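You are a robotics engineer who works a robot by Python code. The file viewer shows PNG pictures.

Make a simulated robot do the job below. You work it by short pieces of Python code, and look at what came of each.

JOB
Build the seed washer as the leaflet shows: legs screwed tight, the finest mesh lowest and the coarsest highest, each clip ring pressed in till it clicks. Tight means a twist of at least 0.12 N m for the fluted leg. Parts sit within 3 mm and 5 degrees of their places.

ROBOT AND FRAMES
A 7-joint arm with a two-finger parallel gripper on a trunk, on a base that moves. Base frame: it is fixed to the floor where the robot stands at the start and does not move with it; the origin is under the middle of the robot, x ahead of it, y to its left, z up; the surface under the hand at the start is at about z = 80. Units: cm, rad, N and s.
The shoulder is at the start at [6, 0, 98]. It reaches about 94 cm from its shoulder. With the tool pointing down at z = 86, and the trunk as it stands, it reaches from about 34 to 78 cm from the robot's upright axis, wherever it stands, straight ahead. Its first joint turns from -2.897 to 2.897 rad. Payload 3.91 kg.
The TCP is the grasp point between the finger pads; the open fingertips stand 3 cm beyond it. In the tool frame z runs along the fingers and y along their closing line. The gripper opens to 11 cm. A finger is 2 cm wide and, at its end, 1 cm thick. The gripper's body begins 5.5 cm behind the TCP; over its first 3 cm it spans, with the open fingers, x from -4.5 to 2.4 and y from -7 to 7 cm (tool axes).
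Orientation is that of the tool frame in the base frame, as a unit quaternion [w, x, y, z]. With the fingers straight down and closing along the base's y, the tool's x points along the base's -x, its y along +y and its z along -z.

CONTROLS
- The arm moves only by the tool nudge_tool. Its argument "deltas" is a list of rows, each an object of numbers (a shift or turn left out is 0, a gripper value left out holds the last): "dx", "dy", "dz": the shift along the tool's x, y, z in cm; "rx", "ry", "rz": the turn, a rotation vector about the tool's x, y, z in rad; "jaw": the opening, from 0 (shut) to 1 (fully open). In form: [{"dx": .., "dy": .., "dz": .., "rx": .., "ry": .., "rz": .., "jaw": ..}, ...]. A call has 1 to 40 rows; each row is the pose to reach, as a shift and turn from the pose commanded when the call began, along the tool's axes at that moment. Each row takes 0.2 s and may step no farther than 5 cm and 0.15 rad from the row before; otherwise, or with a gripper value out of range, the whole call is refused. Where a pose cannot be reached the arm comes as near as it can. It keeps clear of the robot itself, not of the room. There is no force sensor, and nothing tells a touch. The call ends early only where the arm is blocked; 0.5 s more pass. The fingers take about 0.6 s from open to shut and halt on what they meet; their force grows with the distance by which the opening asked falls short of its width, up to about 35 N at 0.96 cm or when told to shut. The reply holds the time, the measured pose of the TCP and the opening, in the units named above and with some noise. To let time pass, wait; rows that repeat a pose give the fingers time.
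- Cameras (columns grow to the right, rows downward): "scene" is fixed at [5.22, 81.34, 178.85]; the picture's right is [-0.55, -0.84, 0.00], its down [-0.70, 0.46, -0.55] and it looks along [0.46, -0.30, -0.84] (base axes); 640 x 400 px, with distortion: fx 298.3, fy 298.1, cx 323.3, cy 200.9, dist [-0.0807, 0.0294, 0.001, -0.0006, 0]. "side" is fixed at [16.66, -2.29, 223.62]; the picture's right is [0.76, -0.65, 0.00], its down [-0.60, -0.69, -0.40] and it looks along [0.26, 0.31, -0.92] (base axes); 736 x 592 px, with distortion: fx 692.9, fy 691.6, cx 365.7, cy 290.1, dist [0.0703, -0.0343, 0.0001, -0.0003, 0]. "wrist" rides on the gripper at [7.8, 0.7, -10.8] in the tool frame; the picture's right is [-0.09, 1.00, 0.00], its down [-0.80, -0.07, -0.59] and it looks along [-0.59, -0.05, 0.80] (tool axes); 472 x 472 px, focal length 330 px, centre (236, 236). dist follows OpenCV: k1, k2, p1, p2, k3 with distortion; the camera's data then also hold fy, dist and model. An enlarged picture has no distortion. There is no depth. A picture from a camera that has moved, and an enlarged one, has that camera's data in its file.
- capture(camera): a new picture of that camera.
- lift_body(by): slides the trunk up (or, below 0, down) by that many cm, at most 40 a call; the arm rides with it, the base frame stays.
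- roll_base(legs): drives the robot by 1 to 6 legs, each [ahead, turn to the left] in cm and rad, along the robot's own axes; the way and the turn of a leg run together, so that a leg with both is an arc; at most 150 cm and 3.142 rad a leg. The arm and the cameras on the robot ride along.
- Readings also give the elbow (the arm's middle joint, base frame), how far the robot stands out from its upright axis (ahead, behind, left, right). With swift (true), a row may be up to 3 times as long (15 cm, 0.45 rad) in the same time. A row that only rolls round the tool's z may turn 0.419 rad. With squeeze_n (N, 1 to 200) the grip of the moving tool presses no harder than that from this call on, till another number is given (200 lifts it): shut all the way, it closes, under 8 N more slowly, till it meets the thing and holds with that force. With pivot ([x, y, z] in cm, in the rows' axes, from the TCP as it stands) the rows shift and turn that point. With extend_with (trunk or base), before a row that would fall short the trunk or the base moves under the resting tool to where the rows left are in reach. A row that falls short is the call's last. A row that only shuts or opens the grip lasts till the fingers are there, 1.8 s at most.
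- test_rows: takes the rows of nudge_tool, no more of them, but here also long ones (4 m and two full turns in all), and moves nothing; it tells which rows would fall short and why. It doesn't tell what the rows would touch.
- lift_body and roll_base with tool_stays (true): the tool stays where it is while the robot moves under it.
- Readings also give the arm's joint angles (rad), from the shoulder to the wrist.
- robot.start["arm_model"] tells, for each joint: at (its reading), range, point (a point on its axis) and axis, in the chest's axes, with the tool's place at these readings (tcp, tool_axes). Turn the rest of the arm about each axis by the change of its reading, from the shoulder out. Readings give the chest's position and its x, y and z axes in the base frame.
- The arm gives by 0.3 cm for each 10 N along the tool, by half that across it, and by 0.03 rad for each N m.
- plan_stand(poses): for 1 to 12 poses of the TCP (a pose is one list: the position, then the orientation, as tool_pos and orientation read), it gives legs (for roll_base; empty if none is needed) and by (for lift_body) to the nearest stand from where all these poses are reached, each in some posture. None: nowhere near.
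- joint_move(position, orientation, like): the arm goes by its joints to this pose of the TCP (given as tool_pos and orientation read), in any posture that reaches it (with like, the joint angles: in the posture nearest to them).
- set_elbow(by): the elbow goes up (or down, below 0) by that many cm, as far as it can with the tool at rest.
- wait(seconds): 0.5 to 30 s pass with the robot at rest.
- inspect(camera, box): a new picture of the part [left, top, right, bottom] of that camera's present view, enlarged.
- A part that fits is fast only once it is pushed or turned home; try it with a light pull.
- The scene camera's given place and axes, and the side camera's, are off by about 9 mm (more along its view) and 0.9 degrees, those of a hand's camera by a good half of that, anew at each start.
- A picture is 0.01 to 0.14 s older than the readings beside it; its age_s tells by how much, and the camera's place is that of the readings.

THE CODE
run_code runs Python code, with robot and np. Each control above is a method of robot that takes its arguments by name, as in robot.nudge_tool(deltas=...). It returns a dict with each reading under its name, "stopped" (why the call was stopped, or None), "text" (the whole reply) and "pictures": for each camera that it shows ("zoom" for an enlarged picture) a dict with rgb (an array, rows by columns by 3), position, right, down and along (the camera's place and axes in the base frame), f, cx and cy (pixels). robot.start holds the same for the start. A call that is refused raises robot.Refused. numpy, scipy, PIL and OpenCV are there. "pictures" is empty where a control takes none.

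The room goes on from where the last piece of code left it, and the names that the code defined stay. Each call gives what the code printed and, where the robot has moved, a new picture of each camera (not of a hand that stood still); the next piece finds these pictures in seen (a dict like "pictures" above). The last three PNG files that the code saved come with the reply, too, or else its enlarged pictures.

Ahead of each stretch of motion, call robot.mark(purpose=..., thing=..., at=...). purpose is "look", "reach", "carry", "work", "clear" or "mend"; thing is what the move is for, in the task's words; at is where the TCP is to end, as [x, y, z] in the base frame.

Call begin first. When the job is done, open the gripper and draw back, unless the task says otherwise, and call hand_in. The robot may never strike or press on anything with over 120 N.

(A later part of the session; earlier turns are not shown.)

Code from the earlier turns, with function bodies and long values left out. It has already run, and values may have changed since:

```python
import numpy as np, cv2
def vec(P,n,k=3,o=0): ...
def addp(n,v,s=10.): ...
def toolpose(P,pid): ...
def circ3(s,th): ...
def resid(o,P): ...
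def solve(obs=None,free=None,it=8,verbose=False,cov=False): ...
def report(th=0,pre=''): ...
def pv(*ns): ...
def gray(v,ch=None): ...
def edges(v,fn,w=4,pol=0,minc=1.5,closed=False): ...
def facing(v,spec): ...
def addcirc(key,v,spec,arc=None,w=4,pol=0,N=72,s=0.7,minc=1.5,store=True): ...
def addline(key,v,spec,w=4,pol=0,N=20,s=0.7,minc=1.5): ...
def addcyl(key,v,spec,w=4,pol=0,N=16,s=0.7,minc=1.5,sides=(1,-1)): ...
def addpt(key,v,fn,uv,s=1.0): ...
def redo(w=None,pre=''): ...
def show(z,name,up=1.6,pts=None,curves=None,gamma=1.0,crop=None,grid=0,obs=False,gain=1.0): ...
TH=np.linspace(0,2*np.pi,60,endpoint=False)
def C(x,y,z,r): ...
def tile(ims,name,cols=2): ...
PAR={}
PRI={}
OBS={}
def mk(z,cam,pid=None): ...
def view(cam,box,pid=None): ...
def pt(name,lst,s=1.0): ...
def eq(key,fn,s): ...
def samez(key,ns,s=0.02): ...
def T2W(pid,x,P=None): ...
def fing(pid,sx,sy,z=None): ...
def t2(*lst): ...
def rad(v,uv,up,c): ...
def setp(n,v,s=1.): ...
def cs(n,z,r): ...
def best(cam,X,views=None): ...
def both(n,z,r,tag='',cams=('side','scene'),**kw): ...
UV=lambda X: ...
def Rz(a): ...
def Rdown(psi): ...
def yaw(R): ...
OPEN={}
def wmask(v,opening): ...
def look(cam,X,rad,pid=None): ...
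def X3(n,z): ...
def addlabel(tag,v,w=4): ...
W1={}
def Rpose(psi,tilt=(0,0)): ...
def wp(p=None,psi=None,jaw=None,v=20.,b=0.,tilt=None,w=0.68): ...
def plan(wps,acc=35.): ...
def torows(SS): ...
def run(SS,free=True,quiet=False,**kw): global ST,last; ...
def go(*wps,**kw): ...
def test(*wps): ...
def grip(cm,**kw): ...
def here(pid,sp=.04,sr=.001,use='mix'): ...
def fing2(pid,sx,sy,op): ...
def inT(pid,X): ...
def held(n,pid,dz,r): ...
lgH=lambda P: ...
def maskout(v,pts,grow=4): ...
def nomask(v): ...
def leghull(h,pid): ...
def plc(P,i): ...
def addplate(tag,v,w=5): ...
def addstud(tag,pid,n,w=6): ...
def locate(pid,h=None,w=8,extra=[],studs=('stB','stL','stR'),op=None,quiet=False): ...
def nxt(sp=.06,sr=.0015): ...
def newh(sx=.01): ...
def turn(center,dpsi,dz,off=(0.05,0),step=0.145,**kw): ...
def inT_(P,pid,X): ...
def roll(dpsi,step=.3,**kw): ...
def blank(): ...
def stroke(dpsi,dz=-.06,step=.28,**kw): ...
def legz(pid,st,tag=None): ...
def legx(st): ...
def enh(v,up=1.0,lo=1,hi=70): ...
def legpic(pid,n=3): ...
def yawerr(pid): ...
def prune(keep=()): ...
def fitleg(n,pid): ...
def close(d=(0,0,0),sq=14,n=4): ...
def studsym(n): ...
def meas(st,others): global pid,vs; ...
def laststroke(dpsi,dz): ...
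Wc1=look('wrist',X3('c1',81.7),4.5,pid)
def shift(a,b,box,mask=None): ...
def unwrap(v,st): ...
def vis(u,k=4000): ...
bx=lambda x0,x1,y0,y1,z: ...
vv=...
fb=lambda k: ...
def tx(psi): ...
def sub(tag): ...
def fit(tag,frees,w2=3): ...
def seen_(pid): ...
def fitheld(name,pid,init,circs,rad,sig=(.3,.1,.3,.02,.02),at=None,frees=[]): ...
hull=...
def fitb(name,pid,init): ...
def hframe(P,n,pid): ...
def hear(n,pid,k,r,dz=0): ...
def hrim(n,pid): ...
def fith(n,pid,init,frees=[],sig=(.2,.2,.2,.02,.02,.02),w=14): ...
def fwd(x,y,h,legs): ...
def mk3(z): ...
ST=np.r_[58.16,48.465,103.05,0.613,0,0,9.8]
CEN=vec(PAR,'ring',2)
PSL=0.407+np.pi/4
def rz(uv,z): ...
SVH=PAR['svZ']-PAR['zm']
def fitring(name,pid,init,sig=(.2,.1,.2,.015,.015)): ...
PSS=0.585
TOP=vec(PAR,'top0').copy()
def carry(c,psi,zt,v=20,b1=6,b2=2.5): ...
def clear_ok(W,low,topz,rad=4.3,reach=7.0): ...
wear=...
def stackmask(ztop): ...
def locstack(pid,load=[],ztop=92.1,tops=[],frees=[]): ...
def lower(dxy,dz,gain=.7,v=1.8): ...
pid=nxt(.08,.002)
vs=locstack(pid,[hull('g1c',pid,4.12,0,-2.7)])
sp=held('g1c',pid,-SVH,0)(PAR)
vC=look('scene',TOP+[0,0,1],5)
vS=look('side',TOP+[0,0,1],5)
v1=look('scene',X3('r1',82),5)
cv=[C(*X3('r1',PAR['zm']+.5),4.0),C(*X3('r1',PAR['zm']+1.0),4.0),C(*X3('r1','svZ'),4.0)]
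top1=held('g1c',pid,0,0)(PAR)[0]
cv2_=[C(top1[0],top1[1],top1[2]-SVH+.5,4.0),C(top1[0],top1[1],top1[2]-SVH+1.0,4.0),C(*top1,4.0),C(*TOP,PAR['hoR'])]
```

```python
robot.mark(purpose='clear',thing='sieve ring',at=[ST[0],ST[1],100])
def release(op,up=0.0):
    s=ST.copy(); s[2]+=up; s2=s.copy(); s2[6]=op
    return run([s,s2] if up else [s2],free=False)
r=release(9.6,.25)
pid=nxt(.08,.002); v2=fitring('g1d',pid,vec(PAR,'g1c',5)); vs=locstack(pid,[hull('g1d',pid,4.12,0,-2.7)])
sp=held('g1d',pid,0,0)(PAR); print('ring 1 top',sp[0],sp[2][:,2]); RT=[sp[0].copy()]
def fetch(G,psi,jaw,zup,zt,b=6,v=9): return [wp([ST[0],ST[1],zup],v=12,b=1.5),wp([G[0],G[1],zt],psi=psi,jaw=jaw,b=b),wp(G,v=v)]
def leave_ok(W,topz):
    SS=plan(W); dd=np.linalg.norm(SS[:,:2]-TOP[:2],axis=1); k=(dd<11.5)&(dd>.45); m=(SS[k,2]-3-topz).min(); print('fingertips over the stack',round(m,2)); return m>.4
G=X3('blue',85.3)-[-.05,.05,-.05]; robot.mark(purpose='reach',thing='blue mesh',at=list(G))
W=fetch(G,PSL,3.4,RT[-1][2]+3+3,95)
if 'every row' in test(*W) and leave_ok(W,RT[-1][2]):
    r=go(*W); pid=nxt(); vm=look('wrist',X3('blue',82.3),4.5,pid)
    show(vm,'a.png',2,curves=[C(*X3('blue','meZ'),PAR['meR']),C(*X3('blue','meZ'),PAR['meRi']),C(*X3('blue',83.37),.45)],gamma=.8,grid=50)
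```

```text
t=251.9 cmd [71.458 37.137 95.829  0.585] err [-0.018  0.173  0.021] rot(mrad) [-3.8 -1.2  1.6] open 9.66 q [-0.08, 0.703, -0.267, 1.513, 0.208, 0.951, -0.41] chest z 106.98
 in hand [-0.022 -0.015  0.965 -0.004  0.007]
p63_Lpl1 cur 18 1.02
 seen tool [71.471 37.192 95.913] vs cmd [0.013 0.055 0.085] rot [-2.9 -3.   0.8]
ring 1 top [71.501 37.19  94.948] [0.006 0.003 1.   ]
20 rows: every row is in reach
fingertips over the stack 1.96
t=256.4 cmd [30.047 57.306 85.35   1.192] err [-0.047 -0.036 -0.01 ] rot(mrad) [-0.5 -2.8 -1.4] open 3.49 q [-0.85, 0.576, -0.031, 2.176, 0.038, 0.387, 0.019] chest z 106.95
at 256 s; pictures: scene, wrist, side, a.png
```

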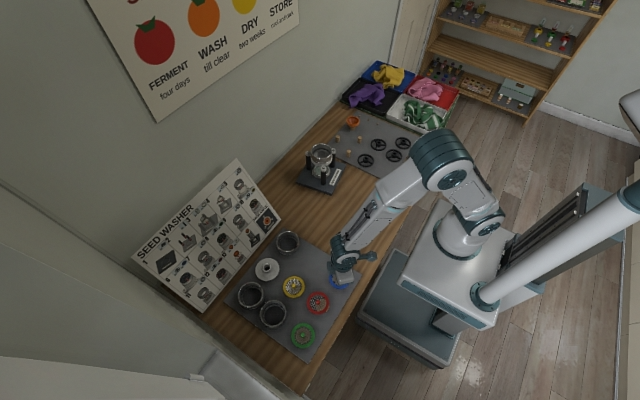

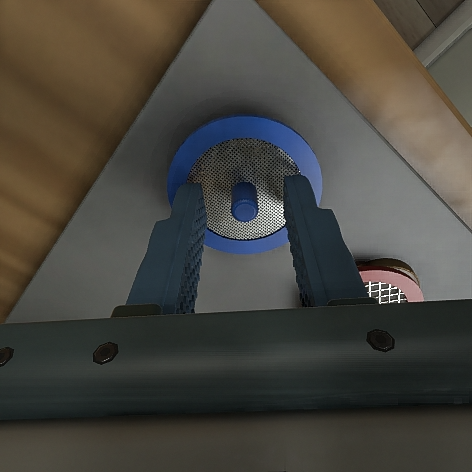

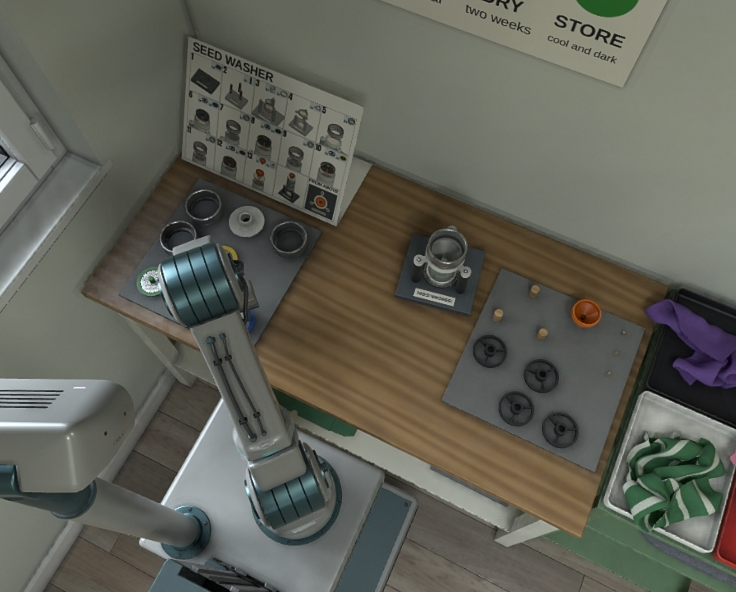

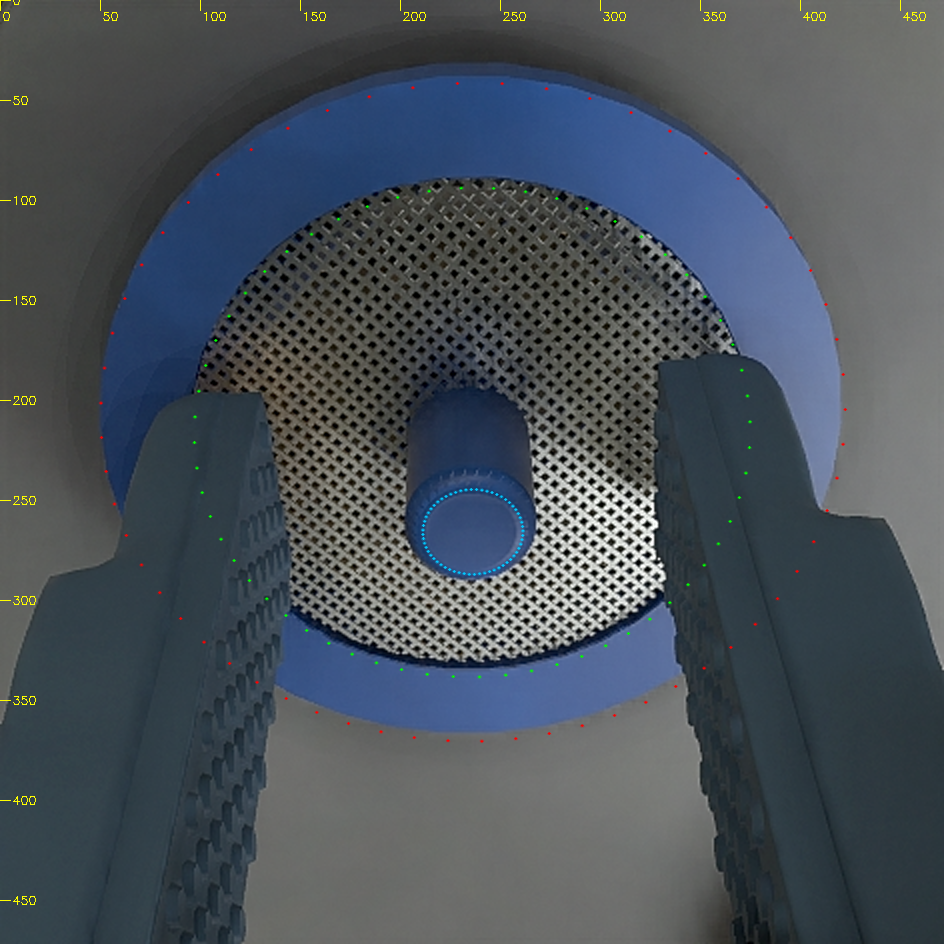

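```python
setp('meR',3.59,.01); setp('meRi',2.69,.03); setp('meT',.4,.2); setp('knH',1.5,.3); setp('knR',.6,.1)
def fitmesh(name,pid,init,sig=(.3,.2,.3,.015,.015),frees=[]):
    addp(name,init,sig); t=pid+'_'+name; v=look('wrist',T2W(pid,init[:3]),4.5,pid)
    addcirc(t+'o',v,held(name,pid,0,'meR'),arc=[(62,298)],w=9); addcirc(t+'i',v,held(name,pid,0,'meRi'),arc=[(120,240)],w=8,pol=1) ; addcirc(t+'b',v,held(name,pid,lambda P:-P['meT'],'meR'),arc=(-40,40),w=4) if 'meT' in frees else None
    addcirc(t+'n',v,held(name,pid,0,'meR'),arc=[(-50,50)],w=7,pol=-1)
    fit(t,[name]+frees); print(' in hand',vec(PAR,name,5)); return v
q=inT(pid,X3('blue','meZ')); print(q)
v=fitmesh('m0',pid,[*q,0,0],sig=(.3,.2,.3,.004,.004),frees=['meRi'])
t=pid+'_k'; addcirc(t+'b',v,held('m0',pid,lambda P:-P['meT'],'meR'),arc=(-40,40),w=3); addcirc(t+'k',v,held('m0',pid,lambda P:P['knH']-.13,'knR'),arc=(95,265),w=5); fit(t,['meT','knH','knR']); pv('meRi','meT','knH','knR'); print('mesh',held('m0',pid,0,0)(PAR)[0])
def fixtop(n,init,R=4.07,dz=-.08,zs=.3,cams=('side','scene'),arc=(105,255)):
    setp(n,init,[.4,.4,zs]); vs=[]
    for cam in cams:
        v=look(cam,init,6); vs.append(v); addcirc(n+cam,v,lambda P:(vec(P,n)+[0,0,dz],R),arc=arc,w=5 if cam=='side' else 3)
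    fit(n,[n],2); pv(n); return vs
vsF=fixtop('T1',RT[-1],R=4.078,dz=0)
tile([show(v,None,1.1,obs=True,gamma=.8),show(vsF[0],None,.9,obs=True,gamma=.8,crop=[100,50,650,589]),show(vsF[1],None,2,obs=True,gamma=.8,crop=[200,90,440,330])],'a.png',3)
```

```text
[-0.077  0.044  3.324]
 in hand [-0.085  0.023  3.498 -0.003  0.001]
p64_kk cur 35 1.94
meRi [2.699] +- [0.008]
meT [0.376] +- [0.014]
knH [1.618] +- [0.03]
knR [0.585] +- [0.014]
mesh [30.02  57.355 81.842]
T1 [71.528 37.209 94.753] +- [0.018 0.011 0.029]
at 256 s; pictures: a.png
```

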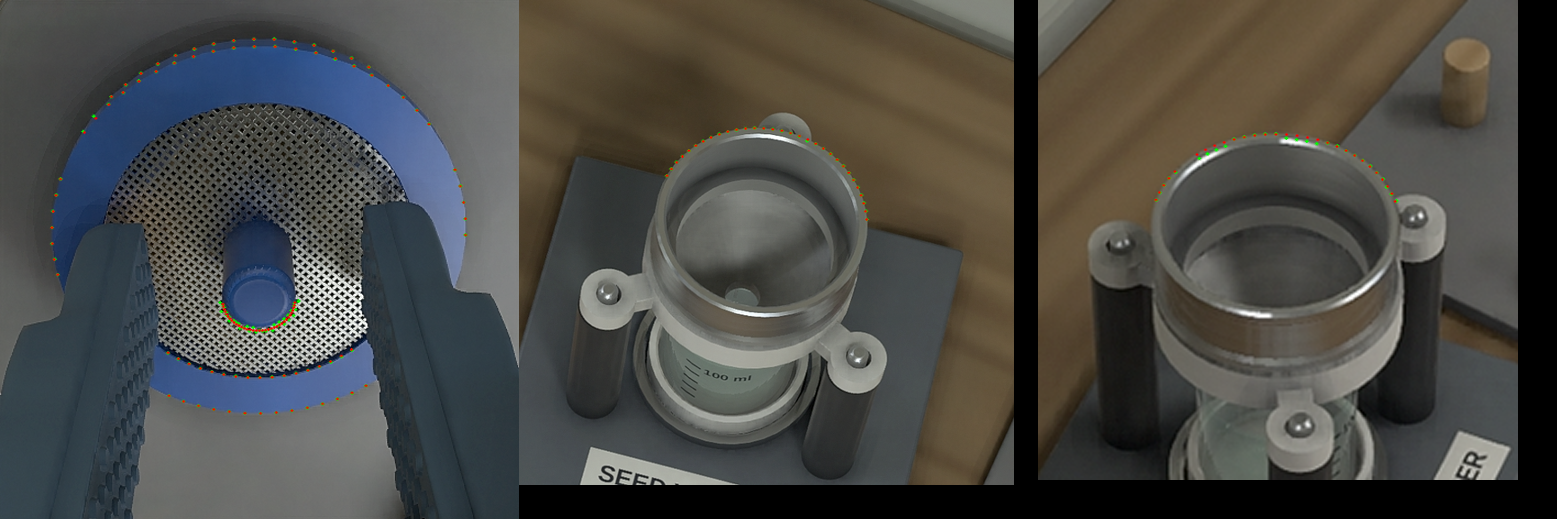

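```python
setp('R1',[71.53,37.21,94.8],.5); setp('boR2',3.72,.2)
vS1=look('side',vec(PAR,'R1'),4.5); vC1=look('scene',vec(PAR,'R1'),4.5)
sp_=lambda P:(vec(P,'R1')-[0,0,.15],P['boR2'])
for k in [k for k in OBS if k.startswith('J_')]: OBS.pop(k)
addcirc('J_w',v2,sp_,w=7,pol=1); addcirc('J_s',vS1,sp_,w=4,pol=1); addcirc('J_c',vC1,sp_,arc=(-50,50),w=3,pol=1)
setp('svR2',4.03,.2); addcirc('J_wo',v2,lambda P:(vec(P,'R1'),P['svR2']),arc=(105,255),w=8)
fit('J_',['R1','boR2','svR2'],2); pv('R1','boR2','svR2'); report(0,'J_')
tile([show(v2,None,1.2,obs=False,curves=[circ3(sp_(PAR),TH)],gamma=.8),show(vS1,None,2,obs=True,gamma=.8,crop=[220,150,520,440]),show(vC1,None,3.5,obs=True,gamma=.8,crop=[240,130,400,290])],'a.png',3)
```

```text
J_c cur 15 2.87
R1 [71.521 37.202 94.891] +- [0.013 0.008 0.022]
boR2 [3.68] +- [0.006]
svR2 [3.989] +- [0.013]
J_w cur 63 0.32
J_s cur 68 0.52
J_c cur 15 2.87
J_wo cur 31 0.76
at 256 s; pictures: a.png
```

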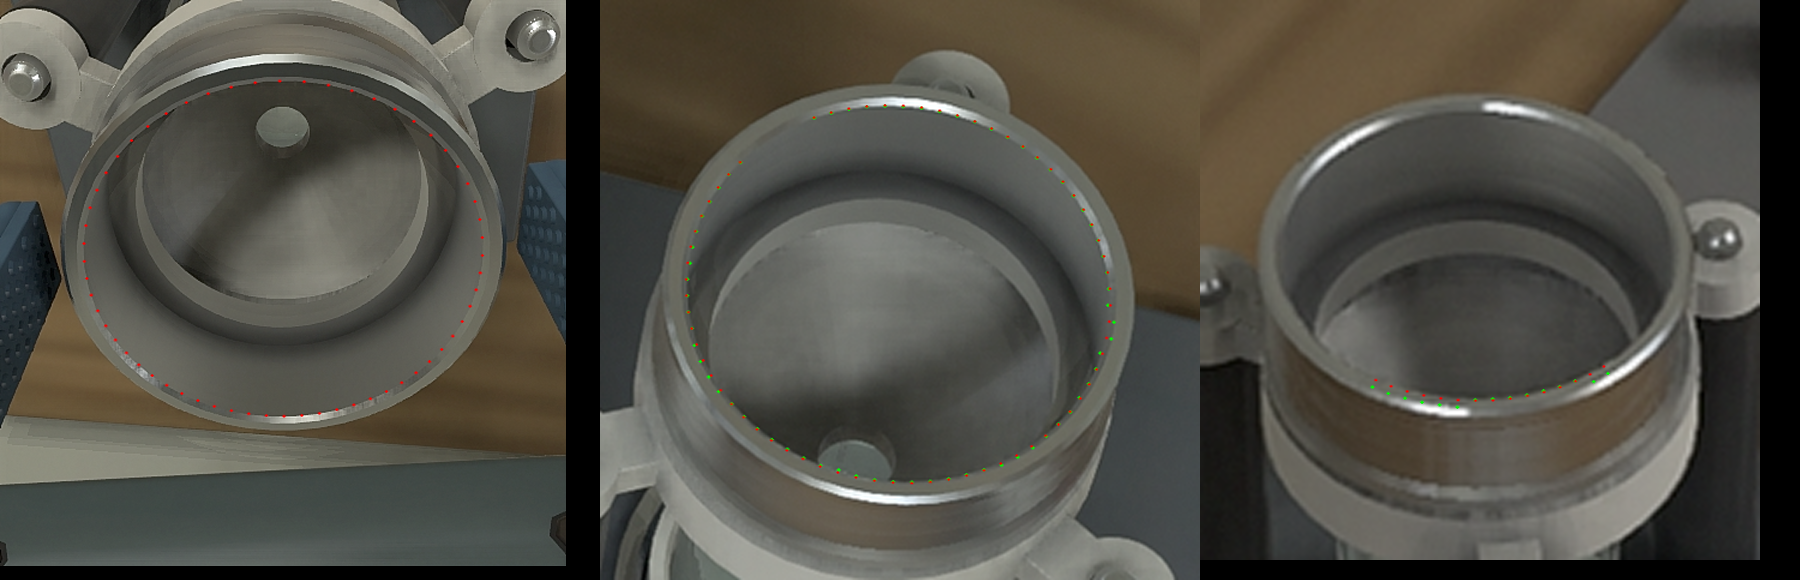

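```python
setp('boR',3.68,.005); setp('svR',3.985,.01); RT=[vec(PAR,'R1').copy()]; TOPS=RT
def grasp_corr(name,pid,want):
    q=vec(PAR,name); return toolpose(PAR,pid)[1]@((q-np.array(want))*[.6,.8,1])
def close2(d,sq):
    s=ST.copy(); s[:3]+=d; s2=s.copy(); s2[6]=0
    return run([s,s2],squeeze_n=sq,free=False)
r=close2(grasp_corr('m0',pid,[0,0,3.3]),12)
pid=nxt(); v=fitmesh('m1',pid,[0,0,3.3,0,0])
def topspec(n): return [(lambda P:(vec(P,n)-[0,0,.15],P['boR']),None,1),(lambda P:(vec(P,n),P['svR']),(100,260),0)]
hv=vec(PAR,'m1'); low=hv[2]+PAR['meT']; c=np.r_[RT[-1][:2],RT[-1][2]+.5+low]-hv[0]*tx(PSS)-[-.05,.05,0]
W=carry(c,PSS,c[2]+2.5)
if 'every row' in test(*W) and clear_ok(W,low,RT[-1][2]) and .9<r['opening']<1.3:
    robot.mark(purpose='carry',thing='blue mesh',at=[c[0],c[1],c[2]-2.9]); r=go(*W)
    pid=nxt(.08,.002); v2=fitmesh('m1b',pid,vec(PAR,'m1',5))
    vs=locstack(pid,[hull('m1b',pid,3.62,0,-.4)],ztop=RT[-1][2],tops=topspec('R1')[:1])
    sp=held('m1b',pid,-PAR['meT'],0)(PAR); print('mesh bottom',sp[0],sp[2][:,2],'ring',RT[-1])
    tile([show(x,None,.9,obs=True,gamma=.8) for x in [v2,vs[0],vs[-1]]],'a.png',3)
```

```text
t=258.4 cmd [30.05  57.36  85.152  1.192] err [-0.02   0.01  -0.152] rot(mrad) [-0.5 -2.8 -1.4] open 1.1 q [-0.848, 0.585, -0.031, 2.175, 0.038, 0.382, 0.017] chest z 106.95
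 in hand [-0.057 -0.009  3.201 -0.002  0.001]
19 rows: every row is in reach
least clearance over the stack 2.72
t=262.7 cmd [71.524 37.121 98.968  0.585] err [-0.054 -0.011  0.112] rot(mrad) [ 3.1 -3.3  5.4] open 1.1 q [-0.105, 0.665, -0.311, 1.491, 0.227, 1.018, -0.431] chest z 107.01
 in hand [ 0.012 -0.001  3.214  0.002 -0.03 ]
 seen tool [71.452 37.078 99.157] vs cmd [-0.072 -0.042  0.188] rot [ 3.6 -3.8  4.3]
mesh bottom [71.465 37.089 95.567] [-0.03  -0.018  0.999] ring [71.521 37.202 94.891]
at 263 s; pictures: scene, wrist, side, a.png
```

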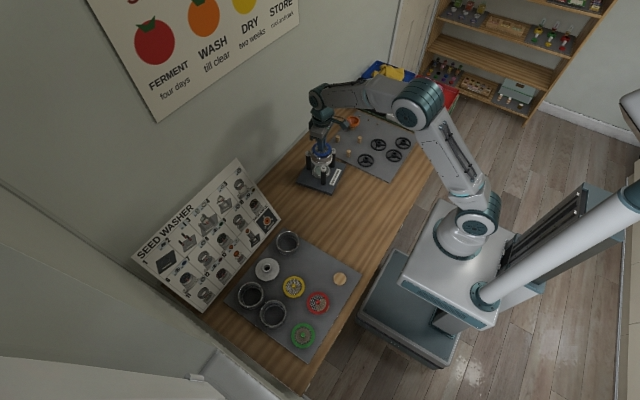

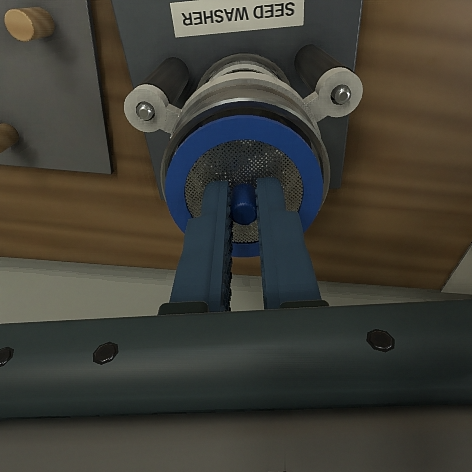

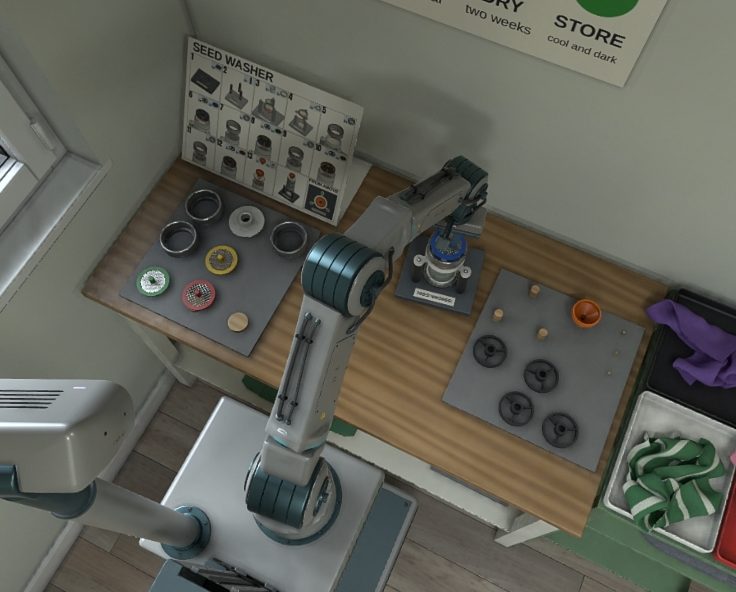

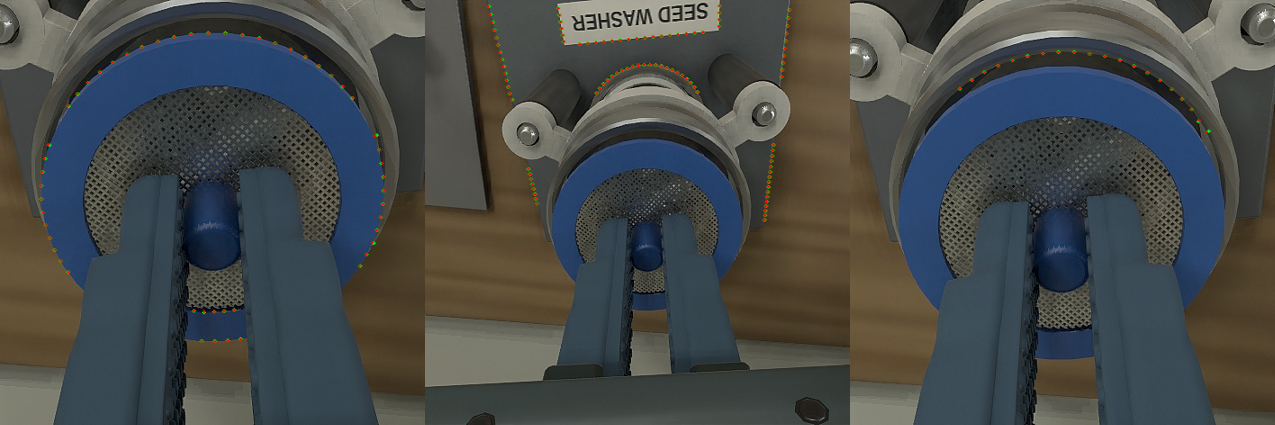

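```python
def fitmesh(name,pid,init,sig=(.3,.2,.3,.015,.015),frees=[]):
    for k in [k for k in OBS if k.startswith(pid+'_'+name)]: OBS.pop(k)
    addp(name,init,sig); t=pid+'_'+name; v=look('wrist',T2W(pid,init[:3]),4.5,pid)
    addcirc(t+'o',v,held(name,pid,0,'meR'),arc=[(75,285)],w=9); addcirc(t+'i',v,held(name,pid,0,'meRi'),arc=[(120,240)],w=8,pol=1)
    addcirc(t+'j',v,held(name,pid,0,'meRi'),arc=[(-60,60)],w=7,N=120)
    fit(t,[name]+frees,2); print(' in hand',vec(PAR,name,5)); return v
v2=fitmesh('m1b',pid,vec(PAR,'m1',5))
sp=held('m1b',pid,-PAR['meT'],0)(PAR); print('mesh bottom',sp[0],sp[2][:,2],'ring',RT[-1])
LEDGE=2.4
if abs(PAR['m1b.4'])<.02:
    r=lower(RT[-1][:2]-[.03,0]-sp[0][:2],RT[-1][2]-LEDGE-.08-sp[0][2],v=2.5)
    pid=nxt(.08,.002); v3=fitmesh('m1c',pid,vec(PAR,'m1b',5)); vs=locstack(pid,[],ztop=RT[-1][2],tops=topspec('R1'))
    sp=held('m1c',pid,-PAR['meT'],0)(PAR); print('mesh bottom',sp[0],sp[2][:,2],'ring',RT[-1],'depth',RT[-1][2]-sp[0][2])
    tile([show(x,None,.9,obs=True,gamma=.8) for x in [v2,v3,vs[-2]]],'a.png',3)
```

```text
in hand [-0.037 -0.007  3.206 -0.002 -0.005]
mesh bottom [71.501 37.107 95.575] [-0.007 -0.008  1.   ] ring [71.521 37.202 94.891]
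t=264.4 cmd [71.517 37.187 95.804  0.585] err [-0.037  0.023  0.176] rot(mrad) [ 5.  -2.7  5.4] open 1.1 q [-0.099, 0.707, -0.297, 1.517, 0.239, 0.949, -0.438] chest z 107.01
 in hand [-0.047 -0.007  3.221  0.002  0.   ]
p67_Lpl1 cur 18 1.04
p67_Lt1 cur 13 1.42
 seen tool [71.439 37.214 95.921] vs cmd [-0.078  0.027  0.116] rot [ 3.9 -4.3  5.2]
mesh bottom [71.498 37.247 92.324] [-0.005 -0.002  1.   ] ring [71.521 37.202 94.891] depth 2.5673294321519506
at 264 s; pictures: scene, wrist, side, a.png
```

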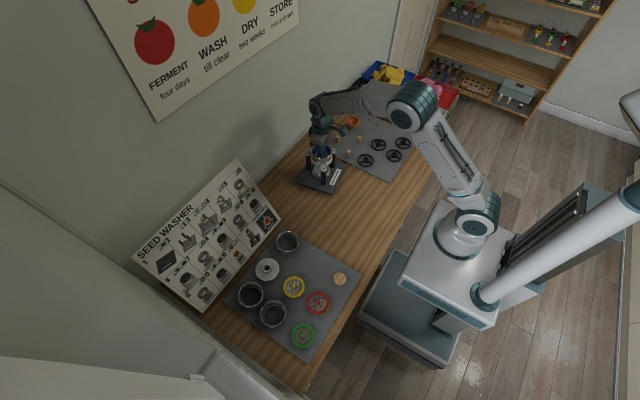

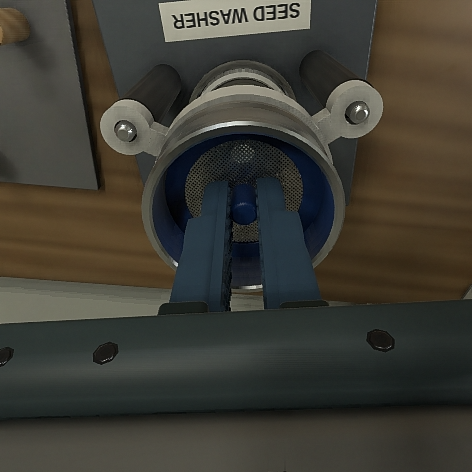

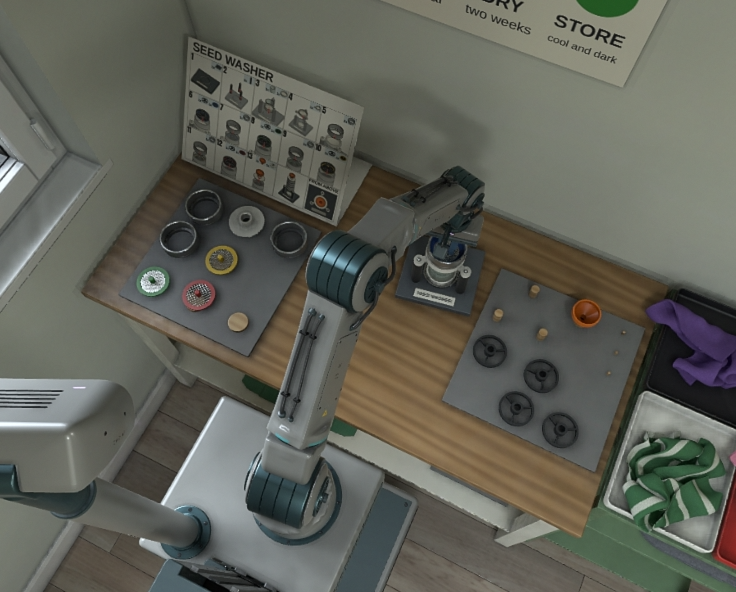

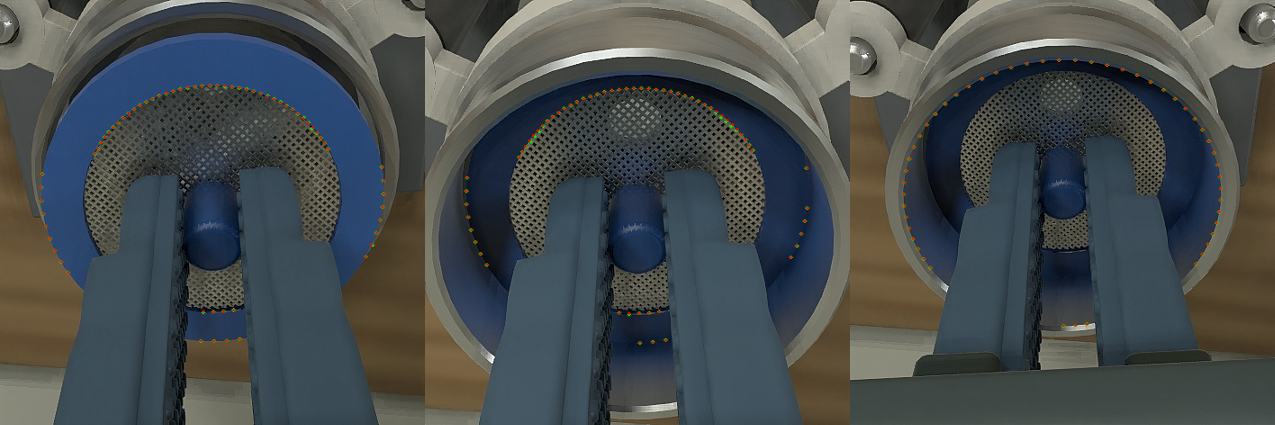

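```python
r=go(wp(ST[:3]+[-.15,-.04,-.22],v=1.0),free=False)
pid=nxt(.08,.002); v3=fitmesh('m1d',pid,vec(PAR,'m1c',5))
def relax(): 
    for n in ('top0','R1','R2','R3','R4'):
        if n+'.0' in PAR:
            for i in (0,1): PRI[f'{n}.{i}']=(PAR[f'{n}.{i}'],.12)
            PRI[n+'.2']=(PAR[n+'.2'],.015)
    PRI['hy']=(PAR['hy'],.01)
relax(); vs=locstack(pid,[],ztop=RT[-1][2],tops=topspec('R1')[:1],frees=['top0','R1','hy']); pv('top0','R1')
sp=held('m1d',pid,-PAR['meT'],0)(PAR); print('mesh bottom',sp[0],sp[2][:,2],'depth',RT[-1][2]-sp[0][2]); blank()
```

```text
t=264.9 cmd [71.367 37.147 95.584  0.585] err [-0.087  0.033  0.296] rot(mrad) [ 3.6 -5.2  5.4] open 1.1 q [-0.099, 0.703, -0.297, 1.524, 0.239, 0.944, -0.438] chest z 107.01
 in hand [-0.042 -0.005  3.212  0.002  0.003]
p68_Lpl1 cur 17 1.03
 seen tool [71.364 37.181 95.919] vs cmd [-0.003  0.034  0.335] rot [ 3.  -5.5  4.8]
top0 [71.394 37.194 92.079] +- [0.016 0.017 0.012]
R1 [71.527 37.218 94.896] +- [0.023 0.024 0.013]
mesh bottom [71.422 37.21  92.331] [-0.005  0.     1.   ] depth 2.5599133802722065
at 265 s; pictures: scene, wrist, side, a.png
```

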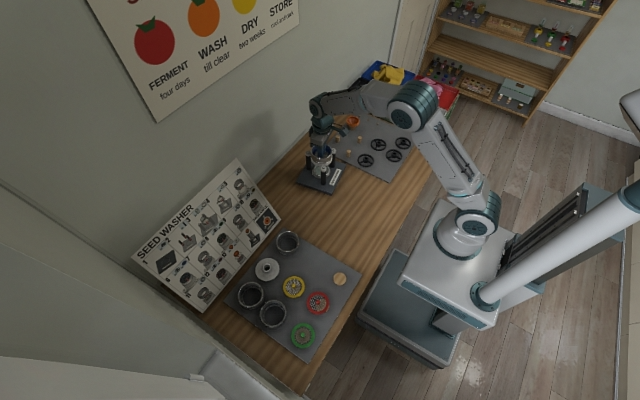

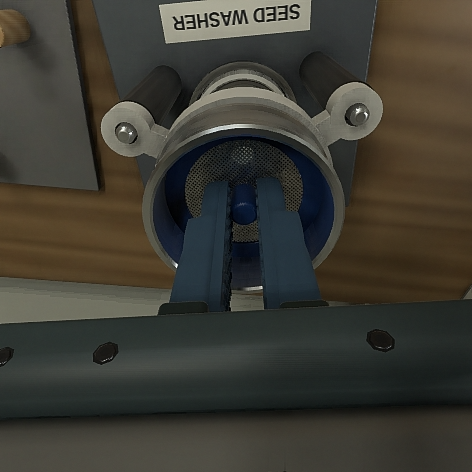

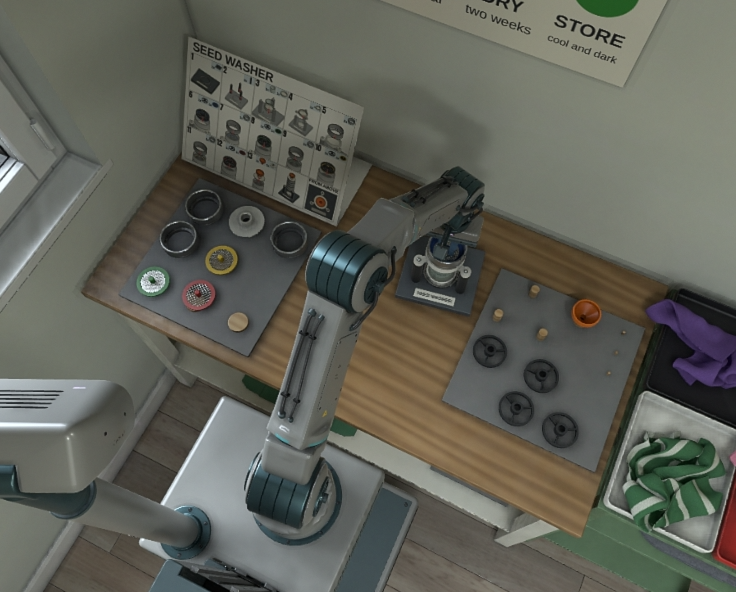

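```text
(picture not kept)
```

```python
LEDGE=2.56; RT[-1]=vec(PAR,'R1').copy()
# clip sizes from the earlier close view
pc=Wc1['pid']; setp('hbZ',82.55,.3); setp('hbR',1.19,.1); setp('hbRi',.72,.1); setp('clRi',3.15,.2); setp('clZ',PAR['clZ'],.03); setp('cc1',vec(PAR,'c1',2),.15); setp('clR',3.61,.02)
wv=nomask(Wc1)
addcirc('K_o',wv,cs('cc1','clZ','clR'),arc=(-70,70),w=8,pol=-1); addcirc('K_i',wv,cs('cc1','clZ','clRi'),arc=(100,260),w=10,pol=1); addcirc('K_hi',wv,cs('cc1','hbZ','hbRi'),w=10,pol=1); addcirc('K_h',wv,cs('cc1','hbZ','hbR'),arc=(-80,80),w=10,pol=-1)
fit('K_',['cc1','clZ','clR','clRi','hbZ','hbR','hbRi']); pv('cc1','clZ','clR','clRi','hbZ','hbR','hbRi')
imK=show(wv,None,1.3,obs=True,gamma=.6)
robot.mark(purpose='clear',thing='blue mesh',at=[ST[0],ST[1],100])
r=release(2.7,.15)
pid=nxt(.08,.002); v3=fitmesh('m1e',pid,vec(PAR,'m1d',5)); vs=locstack(pid,[],ztop=RT[-1][2],tops=topspec('R1')[:1]); sp=held('m1e',pid,-PAR['meT'],0)(PAR); print('mesh bottom',sp[0],sp[2][:,2],'depth',RT[-1][2]-sp[0][2])
G=X3('c1',PAR['clZ']+.3+3); robot.mark(purpose='reach',thing='clip ring',at=list(G))
PSC=0.3
W=fetch(G,PSC,4.2,RT[-1][2]+3+3.5,97.5,b=4)
if 'every row' in test(*W) and leave_ok(W,RT[-1][2]):
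    r=go(*W); pid=nxt(); vm=look('wrist',X3('c1',82),4.5,pid)
    tile([imK,show(vm,None,1.6,curves=[C(*X3('c1','clZ'),PAR['clR']),C(*X3('c1','clZ'),PAR['clRi']),C(*X3('c1','hbZ'),PAR['hbR']),C(*X3('c1','hbZ'),PAR['hbRi'])],gamma=.6,grid=50)],'a.png')
```

```text
cc1 [66.799 17.063] +- [0.018 0.026]
clZ [81.553] +- [0.029]
clR [3.59] +- [0.01]
clRi [3.151] +- [0.01]
hbZ [82.551] +- [0.029]
hbR [1.194] +- [0.006]
hbRi [0.727] +- [0.005]
t=265.8 cmd [71.367 37.147 95.734  0.585] err [ 0.093  0.083 -0.014] rot(mrad) [ 0.6 -1.9  1.6] open 2.71 q [-0.101, 0.705, -0.298, 1.522, 0.237, 0.948, -0.431] chest z 107.0
 in hand [-0.085 -0.098  3.152  0.005 -0.004]
 seen tool [71.304 37.217 95.837] vs cmd [-0.063  0.07   0.103] rot [-0.  -1.2 -0.4]
mesh bottom [71.436 37.181 92.31 ] [-0.008  0.002  1.   ] depth 2.585361083587401
16 rows: every row is in reach
fingertips over the stack 1.5
t=269.5 cmd [66.811 17.071 84.853  0.3  ] err [-0.081 -0.091 -0.043] rot(mrad) [ 2.3 -1.7  3. ] open 4.16 q [0.209, 0.752, -0.326, 1.855, 0.405, 0.597, -0.672] chest z 106.95
at 269 s; pictures: scene, wrist, side, a.png
```

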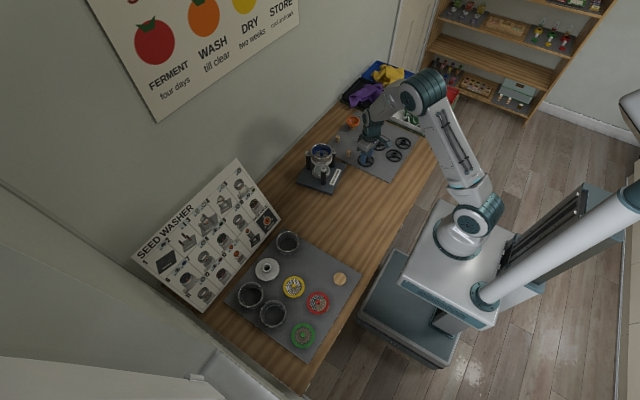

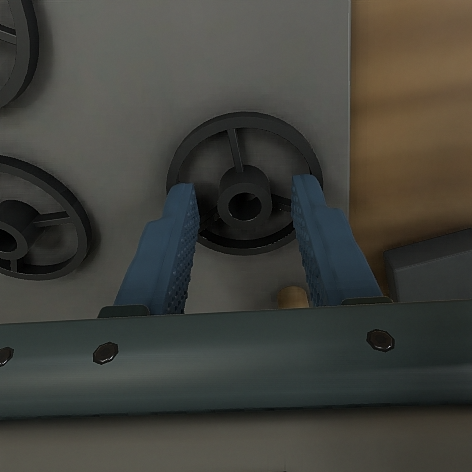

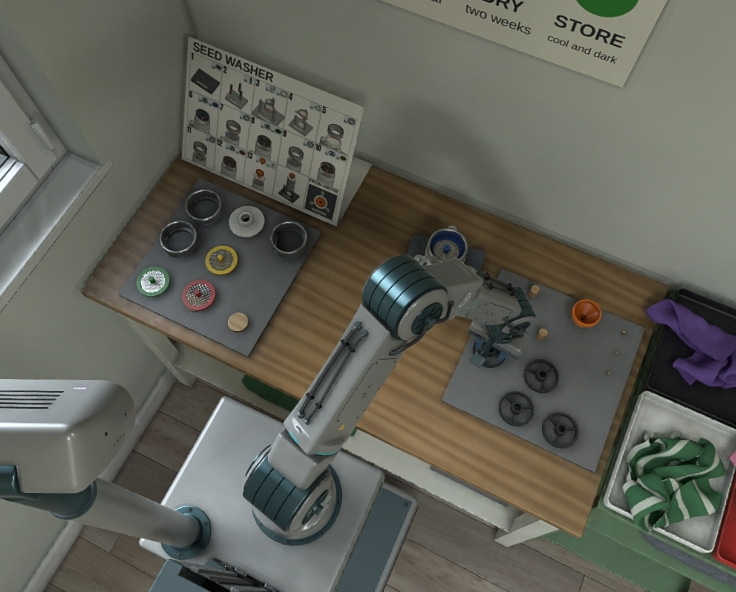

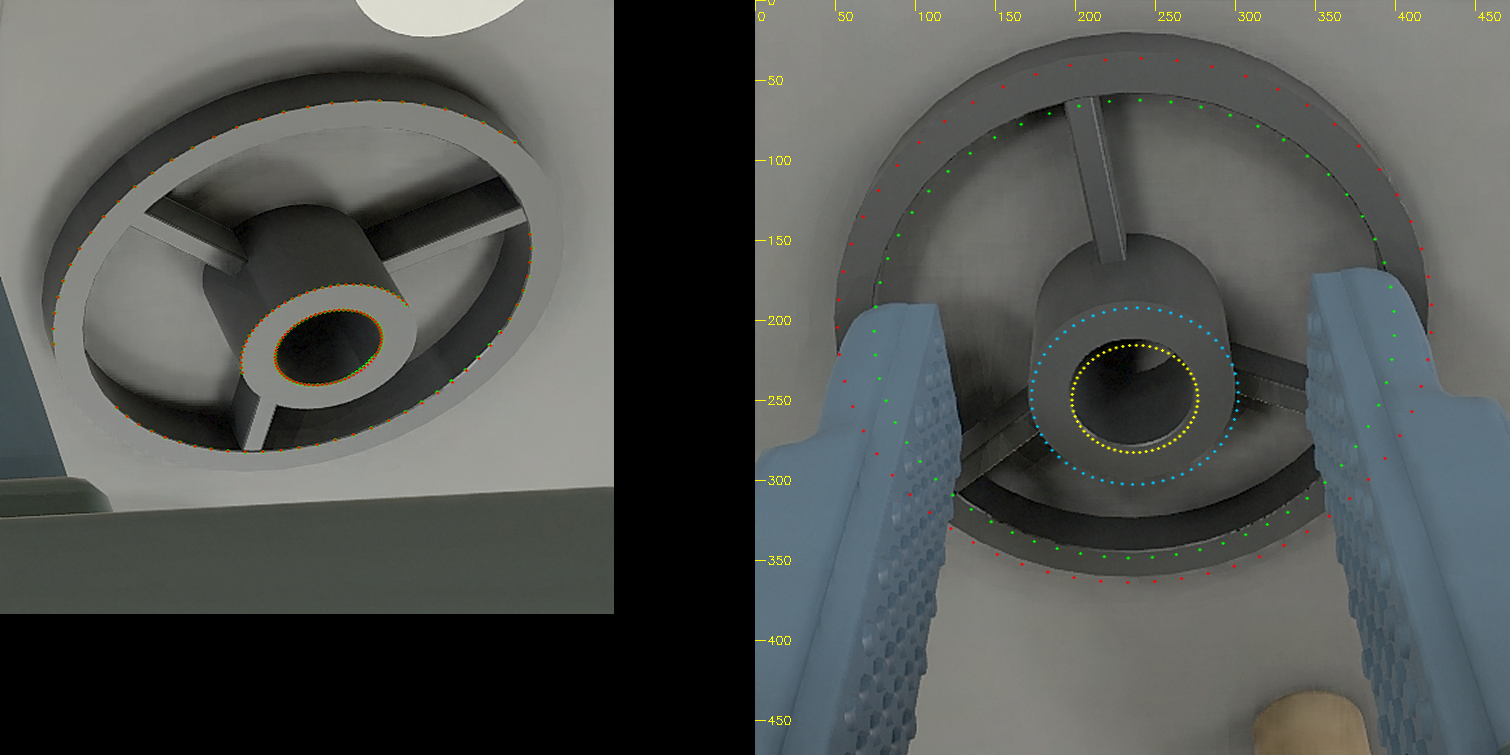

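```python
for n in ('clR','clRi','hbR','hbRi'): PRI[n]=(PAR[n],.005)
def fitclip(name,pid,init,sig=(.3,.2,.3,.01,.01),inside=False):
    for k in [k for k in OBS if k.startswith(pid+'_'+name)]: OBS.pop(k)
    addp(name,init,sig); t=pid+'_'+name; v=look('wrist',T2W(pid,init[:3]),4.5,pid); vh=look('wrist',T2W(pid,np.array(init[:3])-[0,0,1]),1.7,pid)
    if not inside: addcirc(t+'o',v,held(name,pid,0,'clR'),arc=[(75,285)],w=8); addcirc(t+'j',v,held(name,pid,0,'clRi'),arc=[(-80,80)],w=7,N=120)
    addcirc(t+'i',v,held(name,pid,0,'clRi'),arc=[(85,275)],w=7)
    addcirc(t+'h',vh,held(name,pid,1.0,'hbRi'),w=16,N=48,minc=1); addcirc(t+'g',vh,held(name,pid,1.0,'hbR'),arc=[(-60,60),(130,230)],w=14,N=48,minc=1)
    fit(t,[name],3); print(' in hand',vec(PAR,name,5)); return v,vh
q=inT(pid,X3('c1','clZ')); v,vh=fitclip('k0',pid,[*q,0,0],sig=(.3,.2,.3,.004,.004))
r=close2(grasp_corr('k0',pid,[0,0,3.12]),35)
pid=nxt(); v,vh=fitclip('k1',pid,[0,0,3.12,0,0])
hv=vec(PAR,'k1'); low=hv[2]+.8; c=np.r_[RT[-1][:2]-[.06,0],RT[-1][2]+.5+low]-hv[0]*tx(PSS)-[-.03,.05,.08]
W=carry(c,PSS,c[2]+2.5)
if 'every row' in test(*W) and clear_ok(W,low,RT[-1][2]) and 2.0<r['opening']<2.5:
    robot.mark(purpose='carry',thing='clip ring',at=[c[0],c[1],c[2]-2.7]); r=go(*W)
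    pid=nxt(.08,.002); v2,vh2=fitclip('k1b',pid,vec(PAR,'k1',5),sig=(.05,.03,.05,.005,.005))
    vs=locstack(pid,[hull('k1b',pid,3.62,0,-.8)],ztop=RT[-1][2],tops=topspec('R1')[:1])
    sp=held('k1b',pid,-.8,0)(PAR); print('clip bottom',sp[0],sp[2][:,2],'ring',RT[-1])
    tile([show(x,None,.9,obs=True,gamma=.7) for x in [v,vh,v2,vs[-1]]],'a.png',4)
```

```text
p70_k0i cur 18 1.18
p70_k0h cur 48 2.28
 in hand [-0.022  0.026  3.293  0.003  0.007]
t=270.2 cmd [66.817 17.095 84.68   0.3  ] err [ 0.033 -0.005 -0.08 ] rot(mrad) [ 2.3 -1.7  3. ] open 2.27 q [0.211, 0.754, -0.325, 1.855, 0.405, 0.595, -0.672] chest z 106.95
p71_k1h cur 48 2.89
 in hand [ 0.002 -0.004  3.135  0.002  0.008]
13 rows: every row is in reach
least clearance over the stack 2.31
t=273.3 cmd [71.499 37.169 99.25   0.585] err [-0.039  0.081  0.13 ] rot(mrad) [ 1.2 -3.8  1.6] open 2.27 q [-0.115, 0.667, -0.321, 1.484, 0.232, 1.025, -0.429] chest z 106.99
p72_k1bj cur 53 1.18
p72_k1bi cur 12 1.05
p72_k1bh cur 47 2.35
 in hand [-0.013 -0.005  3.153  0.001  0.007]
 seen tool [71.57  37.287 99.317] vs cmd [0.072 0.118 0.067] rot [ 1.2 -4.1  3. ]
clip bottom [71.596 37.291 95.364] [0.001 0.004 1.   ] ring [71.527 37.218 94.896]
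at 273 s; pictures: scene, wrist, side, a.png
```

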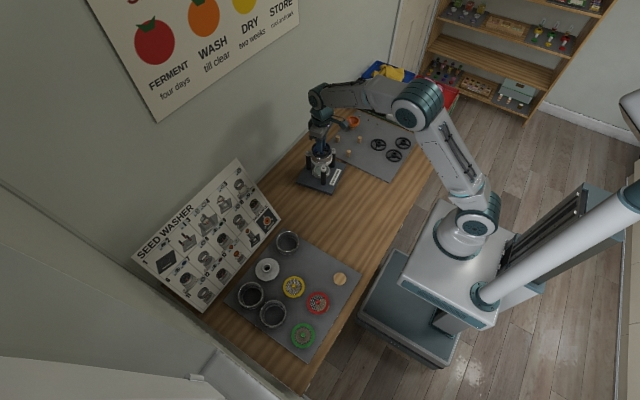

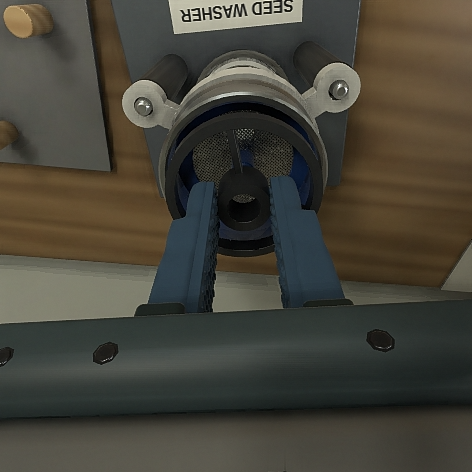

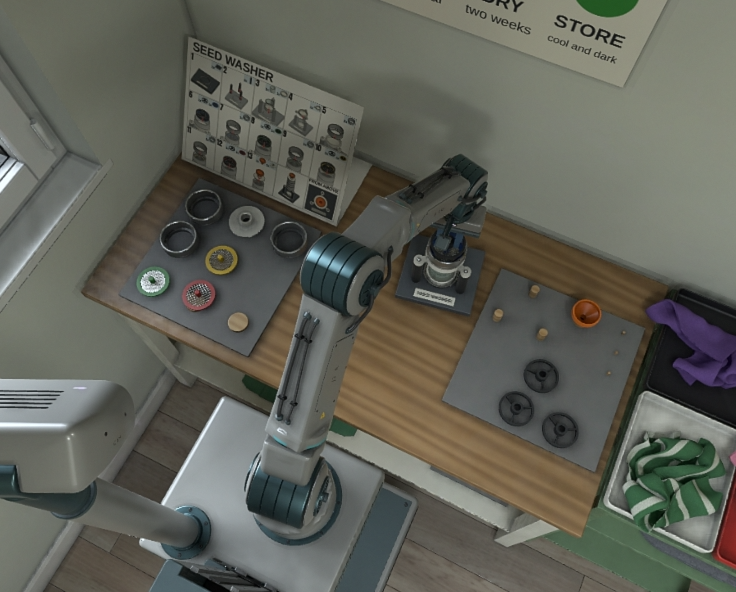

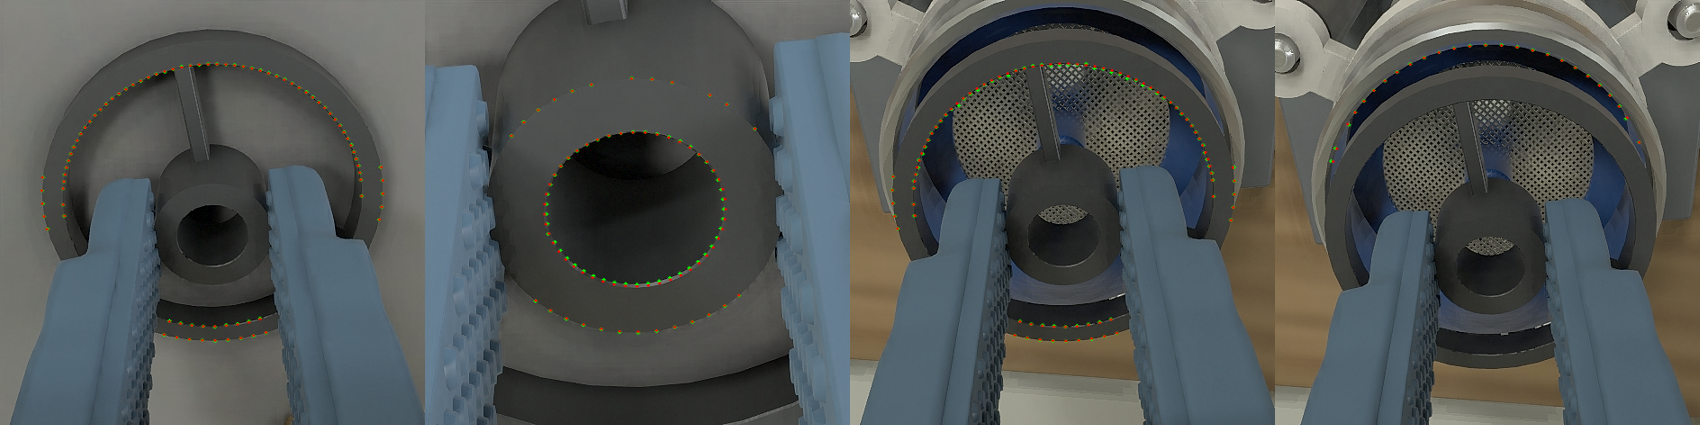

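```python
MT=RT[-1][2]-LEDGE+PAR['meT']; b=sp[0]; off=ST[:3]-b
p1_=np.r_[b[:2]+.7*(np.array([71.50,37.21])-b[:2]),b[2]-.25]+off
p2_=np.r_[p1_[:2],94.1+off[2]]; p3_=np.r_[p1_[:2]+[-.13,-.02],93.5+off[2]]; p4_=np.r_[p3_[:2],MT+off[2]]
r=go(wp(p1_,v=2,b=.12),wp(p2_,v=2.5,b=.2),wp(p3_,v=2.5,b=.2),wp(p4_,v=1.6),free=False)
def clipstate(name,prev,Rn):
    global pid,vv
    pid=nxt(.08,.002); v2,vh2=fitclip(name,pid,vec(PAR,prev,5),sig=(.03,.03,.15,.008,.008),inside=True)
    relax(); vs=locstack(pid,[],ztop=PAR[Rn+'.2'],tops=topspec(Rn)[:1],frees=['top0',Rn,'hy'])
    sp=held(name,pid,-.8,0)(PAR); print('clip bottom',sp[0],sp[2][:,2],'ring',vec(PAR,Rn),'hopper',vec(PAR,'top0'),'depth',round(PAR[Rn+'.2']-sp[0][2],3))
    vv=[v2,vh2,vs[-1]]; return sp
sp=clipstate('k1c','k1b','R1')
tile([show(x,None,1.1,gamma=.6) for x in vv[:2]],'a.png',2)
```

```text
t=275.2 cmd [71.301 37.093 96.597  0.585] err [ 0.009 -0.073  0.153] rot(mrad) [ 0.6 -1.9 -0.9] open 2.27 q [-0.11, 0.691, -0.311, 1.518, 0.241, 0.965, -0.435] chest z 107.0
p73_k1ch cur 48 1.72
 in hand [-0.025 -0.008  3.187  0.002  0.009]
p73_Lt0 cur 26 1.94
 seen tool [71.282 37.104 96.779] vs cmd [-0.019  0.011  0.182] rot [ 1.3 -2.2 -1.4]
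clip bottom [71.311 37.111 92.792] [0.004 0.005 1.   ] ring [71.526 37.239 94.894] hopper [71.383 37.181 92.084] depth 2.102
at 275 s; pictures: scene, wrist, side, a.png
```

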